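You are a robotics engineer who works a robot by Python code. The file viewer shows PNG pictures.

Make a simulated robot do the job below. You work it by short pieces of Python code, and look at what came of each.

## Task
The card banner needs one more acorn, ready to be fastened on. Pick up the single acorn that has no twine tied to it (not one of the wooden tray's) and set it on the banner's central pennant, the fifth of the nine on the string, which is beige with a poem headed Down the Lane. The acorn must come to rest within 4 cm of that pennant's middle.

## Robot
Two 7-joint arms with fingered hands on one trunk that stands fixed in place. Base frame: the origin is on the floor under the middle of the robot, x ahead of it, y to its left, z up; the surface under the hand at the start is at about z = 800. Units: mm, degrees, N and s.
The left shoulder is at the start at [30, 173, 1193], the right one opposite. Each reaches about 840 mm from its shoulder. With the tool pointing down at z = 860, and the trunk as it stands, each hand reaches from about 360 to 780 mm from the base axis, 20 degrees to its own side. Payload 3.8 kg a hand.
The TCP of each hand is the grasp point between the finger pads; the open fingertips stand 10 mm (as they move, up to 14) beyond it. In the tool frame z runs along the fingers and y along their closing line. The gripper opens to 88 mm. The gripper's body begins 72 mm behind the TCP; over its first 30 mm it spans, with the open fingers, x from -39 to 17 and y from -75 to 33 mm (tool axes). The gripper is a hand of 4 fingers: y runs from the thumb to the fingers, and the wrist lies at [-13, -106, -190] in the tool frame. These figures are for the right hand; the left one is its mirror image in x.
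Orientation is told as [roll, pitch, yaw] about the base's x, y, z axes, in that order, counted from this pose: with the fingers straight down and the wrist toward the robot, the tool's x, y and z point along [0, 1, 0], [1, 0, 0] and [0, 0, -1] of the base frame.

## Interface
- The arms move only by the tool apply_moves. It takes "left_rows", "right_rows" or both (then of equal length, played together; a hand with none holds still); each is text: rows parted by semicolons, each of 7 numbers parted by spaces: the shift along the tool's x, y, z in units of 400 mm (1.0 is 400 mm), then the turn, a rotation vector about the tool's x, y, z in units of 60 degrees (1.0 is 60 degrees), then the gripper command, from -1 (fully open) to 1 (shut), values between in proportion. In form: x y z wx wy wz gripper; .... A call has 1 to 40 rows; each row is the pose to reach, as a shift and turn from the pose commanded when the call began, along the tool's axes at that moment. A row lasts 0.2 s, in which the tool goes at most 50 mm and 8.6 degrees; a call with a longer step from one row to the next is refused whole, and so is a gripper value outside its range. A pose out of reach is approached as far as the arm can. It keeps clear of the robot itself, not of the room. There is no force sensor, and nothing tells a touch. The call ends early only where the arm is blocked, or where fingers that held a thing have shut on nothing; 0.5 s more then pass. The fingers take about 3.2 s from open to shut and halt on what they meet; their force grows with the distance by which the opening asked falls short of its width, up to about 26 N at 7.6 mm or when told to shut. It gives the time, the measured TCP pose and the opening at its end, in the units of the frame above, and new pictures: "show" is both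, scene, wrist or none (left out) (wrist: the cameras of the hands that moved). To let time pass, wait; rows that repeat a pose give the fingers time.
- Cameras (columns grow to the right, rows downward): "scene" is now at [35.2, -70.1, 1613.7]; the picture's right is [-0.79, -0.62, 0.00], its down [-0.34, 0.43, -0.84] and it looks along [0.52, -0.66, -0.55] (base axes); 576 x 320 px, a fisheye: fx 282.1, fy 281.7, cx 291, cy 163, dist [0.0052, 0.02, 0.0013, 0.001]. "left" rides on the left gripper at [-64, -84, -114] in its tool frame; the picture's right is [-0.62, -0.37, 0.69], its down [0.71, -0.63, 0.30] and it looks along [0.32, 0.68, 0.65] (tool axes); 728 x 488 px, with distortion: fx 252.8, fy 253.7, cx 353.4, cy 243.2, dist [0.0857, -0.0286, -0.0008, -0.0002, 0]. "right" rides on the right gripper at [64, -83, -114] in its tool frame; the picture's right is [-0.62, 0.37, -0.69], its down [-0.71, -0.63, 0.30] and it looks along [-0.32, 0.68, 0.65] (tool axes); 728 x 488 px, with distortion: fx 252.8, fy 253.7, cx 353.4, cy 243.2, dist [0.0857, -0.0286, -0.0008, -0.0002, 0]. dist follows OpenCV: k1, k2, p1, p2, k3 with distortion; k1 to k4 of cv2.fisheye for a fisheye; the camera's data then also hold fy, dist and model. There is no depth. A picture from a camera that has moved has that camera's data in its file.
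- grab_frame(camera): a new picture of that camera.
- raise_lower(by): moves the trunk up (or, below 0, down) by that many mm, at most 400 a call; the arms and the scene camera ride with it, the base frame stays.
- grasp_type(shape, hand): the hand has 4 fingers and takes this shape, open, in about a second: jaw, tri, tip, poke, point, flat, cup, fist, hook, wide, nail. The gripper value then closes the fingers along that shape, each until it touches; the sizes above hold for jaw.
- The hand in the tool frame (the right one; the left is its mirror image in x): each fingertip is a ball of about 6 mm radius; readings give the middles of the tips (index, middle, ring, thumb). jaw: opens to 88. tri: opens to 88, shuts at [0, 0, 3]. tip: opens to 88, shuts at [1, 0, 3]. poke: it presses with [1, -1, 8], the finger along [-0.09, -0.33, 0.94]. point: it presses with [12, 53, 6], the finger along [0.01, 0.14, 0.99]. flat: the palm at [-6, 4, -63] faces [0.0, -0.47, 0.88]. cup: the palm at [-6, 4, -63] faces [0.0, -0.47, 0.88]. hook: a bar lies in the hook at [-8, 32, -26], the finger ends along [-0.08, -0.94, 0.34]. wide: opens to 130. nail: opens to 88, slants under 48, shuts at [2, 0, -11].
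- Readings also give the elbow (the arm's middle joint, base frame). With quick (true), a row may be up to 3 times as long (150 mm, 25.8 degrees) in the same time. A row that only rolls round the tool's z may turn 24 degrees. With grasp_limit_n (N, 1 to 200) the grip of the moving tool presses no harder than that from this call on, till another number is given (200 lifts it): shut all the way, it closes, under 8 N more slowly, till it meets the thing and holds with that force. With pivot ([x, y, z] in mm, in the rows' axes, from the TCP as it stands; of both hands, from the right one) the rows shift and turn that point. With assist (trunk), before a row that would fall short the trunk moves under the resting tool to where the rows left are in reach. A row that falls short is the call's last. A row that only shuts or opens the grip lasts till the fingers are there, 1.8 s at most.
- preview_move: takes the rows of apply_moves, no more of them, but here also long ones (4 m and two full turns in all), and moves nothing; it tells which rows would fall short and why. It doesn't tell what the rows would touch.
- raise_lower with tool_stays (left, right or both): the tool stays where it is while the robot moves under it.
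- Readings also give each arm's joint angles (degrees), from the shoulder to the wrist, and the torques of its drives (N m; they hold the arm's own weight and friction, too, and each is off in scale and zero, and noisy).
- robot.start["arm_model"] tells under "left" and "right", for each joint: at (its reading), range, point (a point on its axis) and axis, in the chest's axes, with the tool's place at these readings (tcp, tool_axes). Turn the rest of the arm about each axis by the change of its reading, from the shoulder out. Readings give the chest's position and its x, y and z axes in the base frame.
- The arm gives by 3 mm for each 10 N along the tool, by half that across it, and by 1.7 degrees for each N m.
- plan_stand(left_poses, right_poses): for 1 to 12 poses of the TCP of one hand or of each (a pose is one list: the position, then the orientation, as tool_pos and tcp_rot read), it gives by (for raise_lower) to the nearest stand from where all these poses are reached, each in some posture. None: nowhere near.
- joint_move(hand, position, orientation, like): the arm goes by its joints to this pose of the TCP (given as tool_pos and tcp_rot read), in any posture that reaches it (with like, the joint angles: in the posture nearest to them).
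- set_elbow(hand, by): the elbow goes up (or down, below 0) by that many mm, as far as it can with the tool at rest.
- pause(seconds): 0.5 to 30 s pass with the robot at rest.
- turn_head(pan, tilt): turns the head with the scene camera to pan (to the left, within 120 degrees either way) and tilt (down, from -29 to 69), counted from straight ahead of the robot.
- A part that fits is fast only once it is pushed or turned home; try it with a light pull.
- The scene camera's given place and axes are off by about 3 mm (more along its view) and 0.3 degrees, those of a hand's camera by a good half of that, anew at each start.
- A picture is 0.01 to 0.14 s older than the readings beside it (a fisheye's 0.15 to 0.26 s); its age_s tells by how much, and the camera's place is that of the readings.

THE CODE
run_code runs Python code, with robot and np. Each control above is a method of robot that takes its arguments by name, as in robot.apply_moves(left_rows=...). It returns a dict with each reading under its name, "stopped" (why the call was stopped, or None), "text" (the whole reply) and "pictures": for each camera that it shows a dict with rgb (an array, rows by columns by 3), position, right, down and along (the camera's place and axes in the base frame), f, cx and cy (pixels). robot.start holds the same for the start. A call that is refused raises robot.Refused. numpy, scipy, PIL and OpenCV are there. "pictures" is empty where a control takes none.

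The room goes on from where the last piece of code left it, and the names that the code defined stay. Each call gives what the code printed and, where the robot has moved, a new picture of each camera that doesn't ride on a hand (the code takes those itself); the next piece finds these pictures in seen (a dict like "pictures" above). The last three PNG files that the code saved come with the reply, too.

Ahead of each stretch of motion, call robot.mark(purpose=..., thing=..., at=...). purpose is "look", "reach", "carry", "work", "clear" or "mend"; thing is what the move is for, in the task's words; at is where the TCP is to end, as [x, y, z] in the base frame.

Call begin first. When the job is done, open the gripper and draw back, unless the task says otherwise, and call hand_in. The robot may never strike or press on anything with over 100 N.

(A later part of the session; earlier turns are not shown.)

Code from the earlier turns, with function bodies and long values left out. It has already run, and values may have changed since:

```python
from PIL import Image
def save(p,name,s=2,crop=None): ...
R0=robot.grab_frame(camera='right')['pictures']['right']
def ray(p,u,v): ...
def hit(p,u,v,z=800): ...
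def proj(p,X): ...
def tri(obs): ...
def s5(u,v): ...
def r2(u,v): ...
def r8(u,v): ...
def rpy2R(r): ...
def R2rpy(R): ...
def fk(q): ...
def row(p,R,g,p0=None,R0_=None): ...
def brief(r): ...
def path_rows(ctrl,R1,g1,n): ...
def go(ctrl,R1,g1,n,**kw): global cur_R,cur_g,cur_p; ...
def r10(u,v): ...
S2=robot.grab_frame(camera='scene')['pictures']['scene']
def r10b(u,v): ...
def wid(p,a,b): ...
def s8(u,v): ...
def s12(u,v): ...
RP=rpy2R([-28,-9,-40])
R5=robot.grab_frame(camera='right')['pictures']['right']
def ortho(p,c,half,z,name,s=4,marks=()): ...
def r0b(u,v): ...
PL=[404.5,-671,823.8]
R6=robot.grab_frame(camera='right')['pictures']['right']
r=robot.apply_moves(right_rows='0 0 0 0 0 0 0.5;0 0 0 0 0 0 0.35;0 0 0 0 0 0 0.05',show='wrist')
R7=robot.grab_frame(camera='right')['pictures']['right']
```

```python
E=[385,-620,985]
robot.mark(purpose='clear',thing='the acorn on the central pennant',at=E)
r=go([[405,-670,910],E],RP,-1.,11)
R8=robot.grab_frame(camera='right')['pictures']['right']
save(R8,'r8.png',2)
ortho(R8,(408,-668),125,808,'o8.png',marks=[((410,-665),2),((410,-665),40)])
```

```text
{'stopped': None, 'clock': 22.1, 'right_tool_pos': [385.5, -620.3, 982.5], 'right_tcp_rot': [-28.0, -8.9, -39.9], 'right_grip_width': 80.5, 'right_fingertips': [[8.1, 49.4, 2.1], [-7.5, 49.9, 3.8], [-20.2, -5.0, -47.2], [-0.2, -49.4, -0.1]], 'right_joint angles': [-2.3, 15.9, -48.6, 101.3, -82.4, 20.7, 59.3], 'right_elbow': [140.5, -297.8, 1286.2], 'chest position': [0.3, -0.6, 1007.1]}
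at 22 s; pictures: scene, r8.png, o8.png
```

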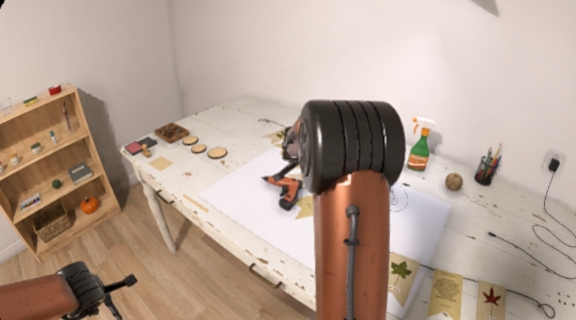

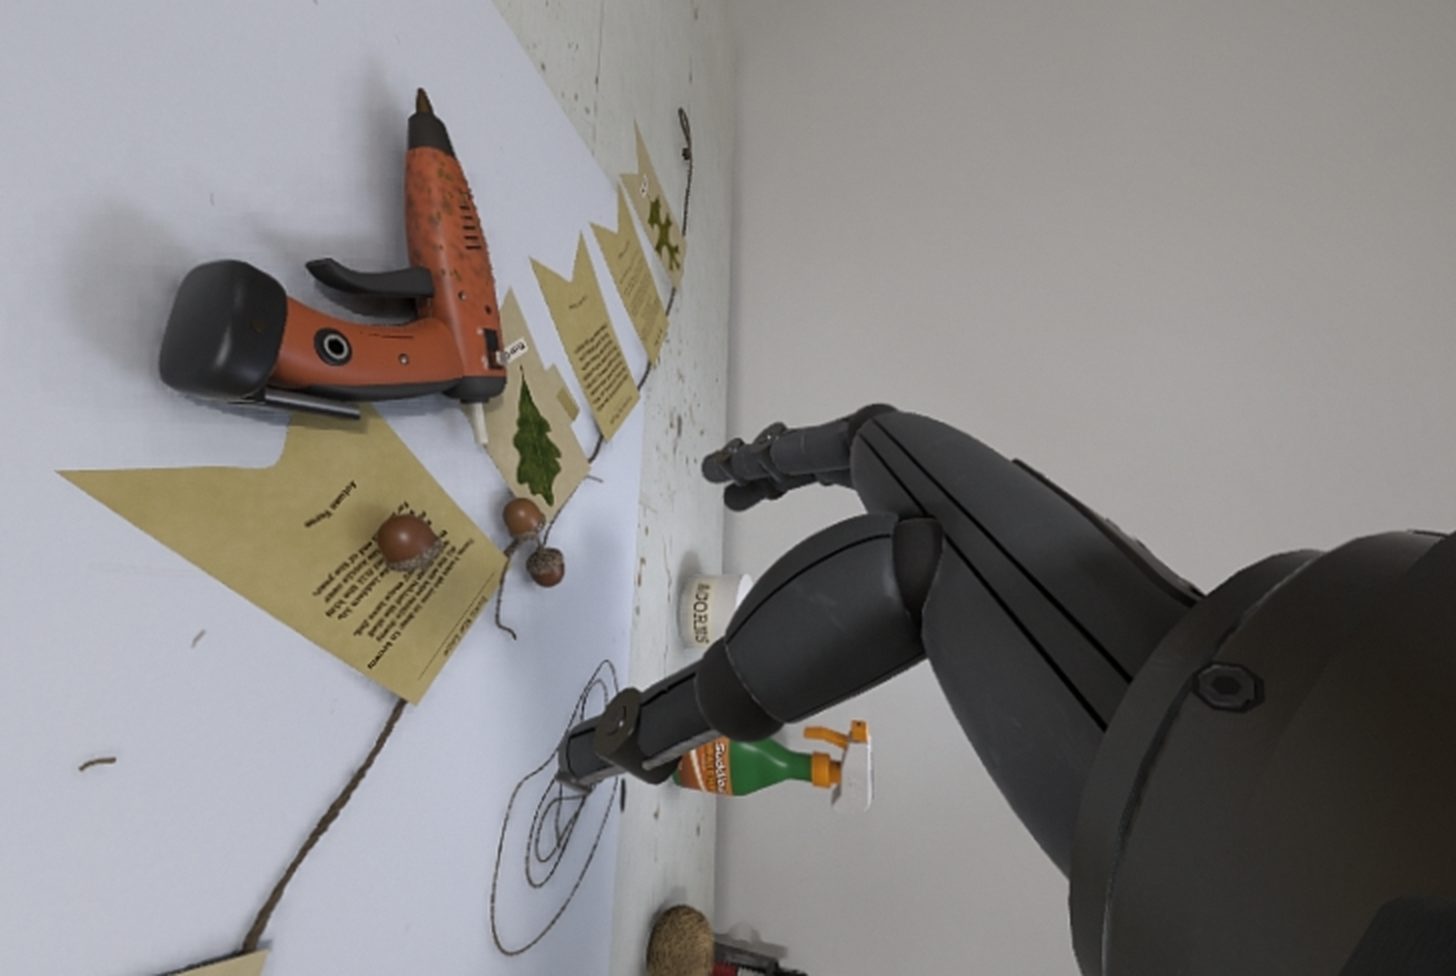

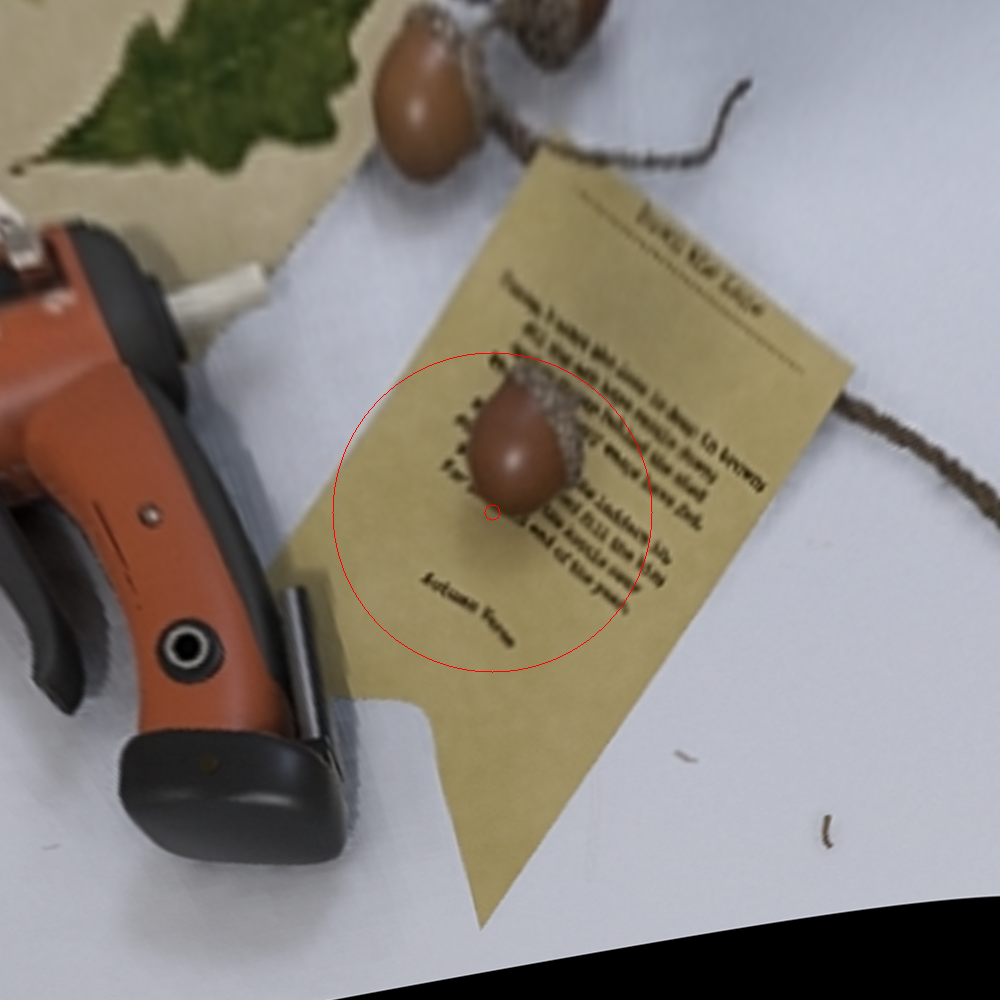

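```python
R9=robot.grab_frame(camera='right')['pictures']['right']
ac=hit(R9,*r2(409,543),820)
a,b,c=[hit(R9,*r2(*q),z) for q,z in (((511,561),812),((416,706),812),((55,471),808))]
mid=(a+c)/2
print(ac,mid,np.linalg.norm((ac-mid)[:2]))
b0=hit(R5,*r2(488,796),812);c0=np.array([426.5,-566.9,808])
ang=lambda v:np.degrees(np.arctan2(v[1],v[0]))
print('turn',ang(c-b)-ang(c0-b0),'tail shift',np.linalg.norm(c-c0))
Image.fromarray(np.hstack([R8['rgb'][220:330,150:290],R9['rgb'][220:330,150:290]])).resize((1400,550),Image.LANCZOS).save('cmp.png')
```

```text
[ 400.7 -671.4  820. ] [ 404.3 -658.1  810. ] 13.801511916803534
turn 5.090912760654753 tail shift 14.940492422557796
at 24 s; pictures: cmp.png
```

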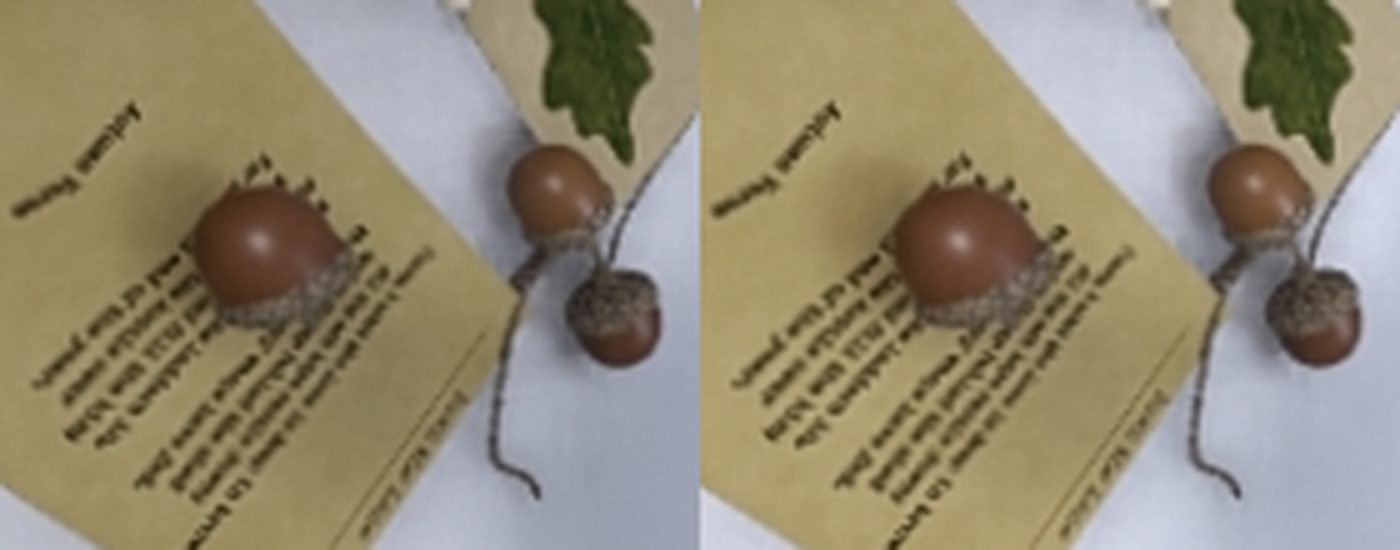

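Request:
hand_in()

```text
Handed in.
```

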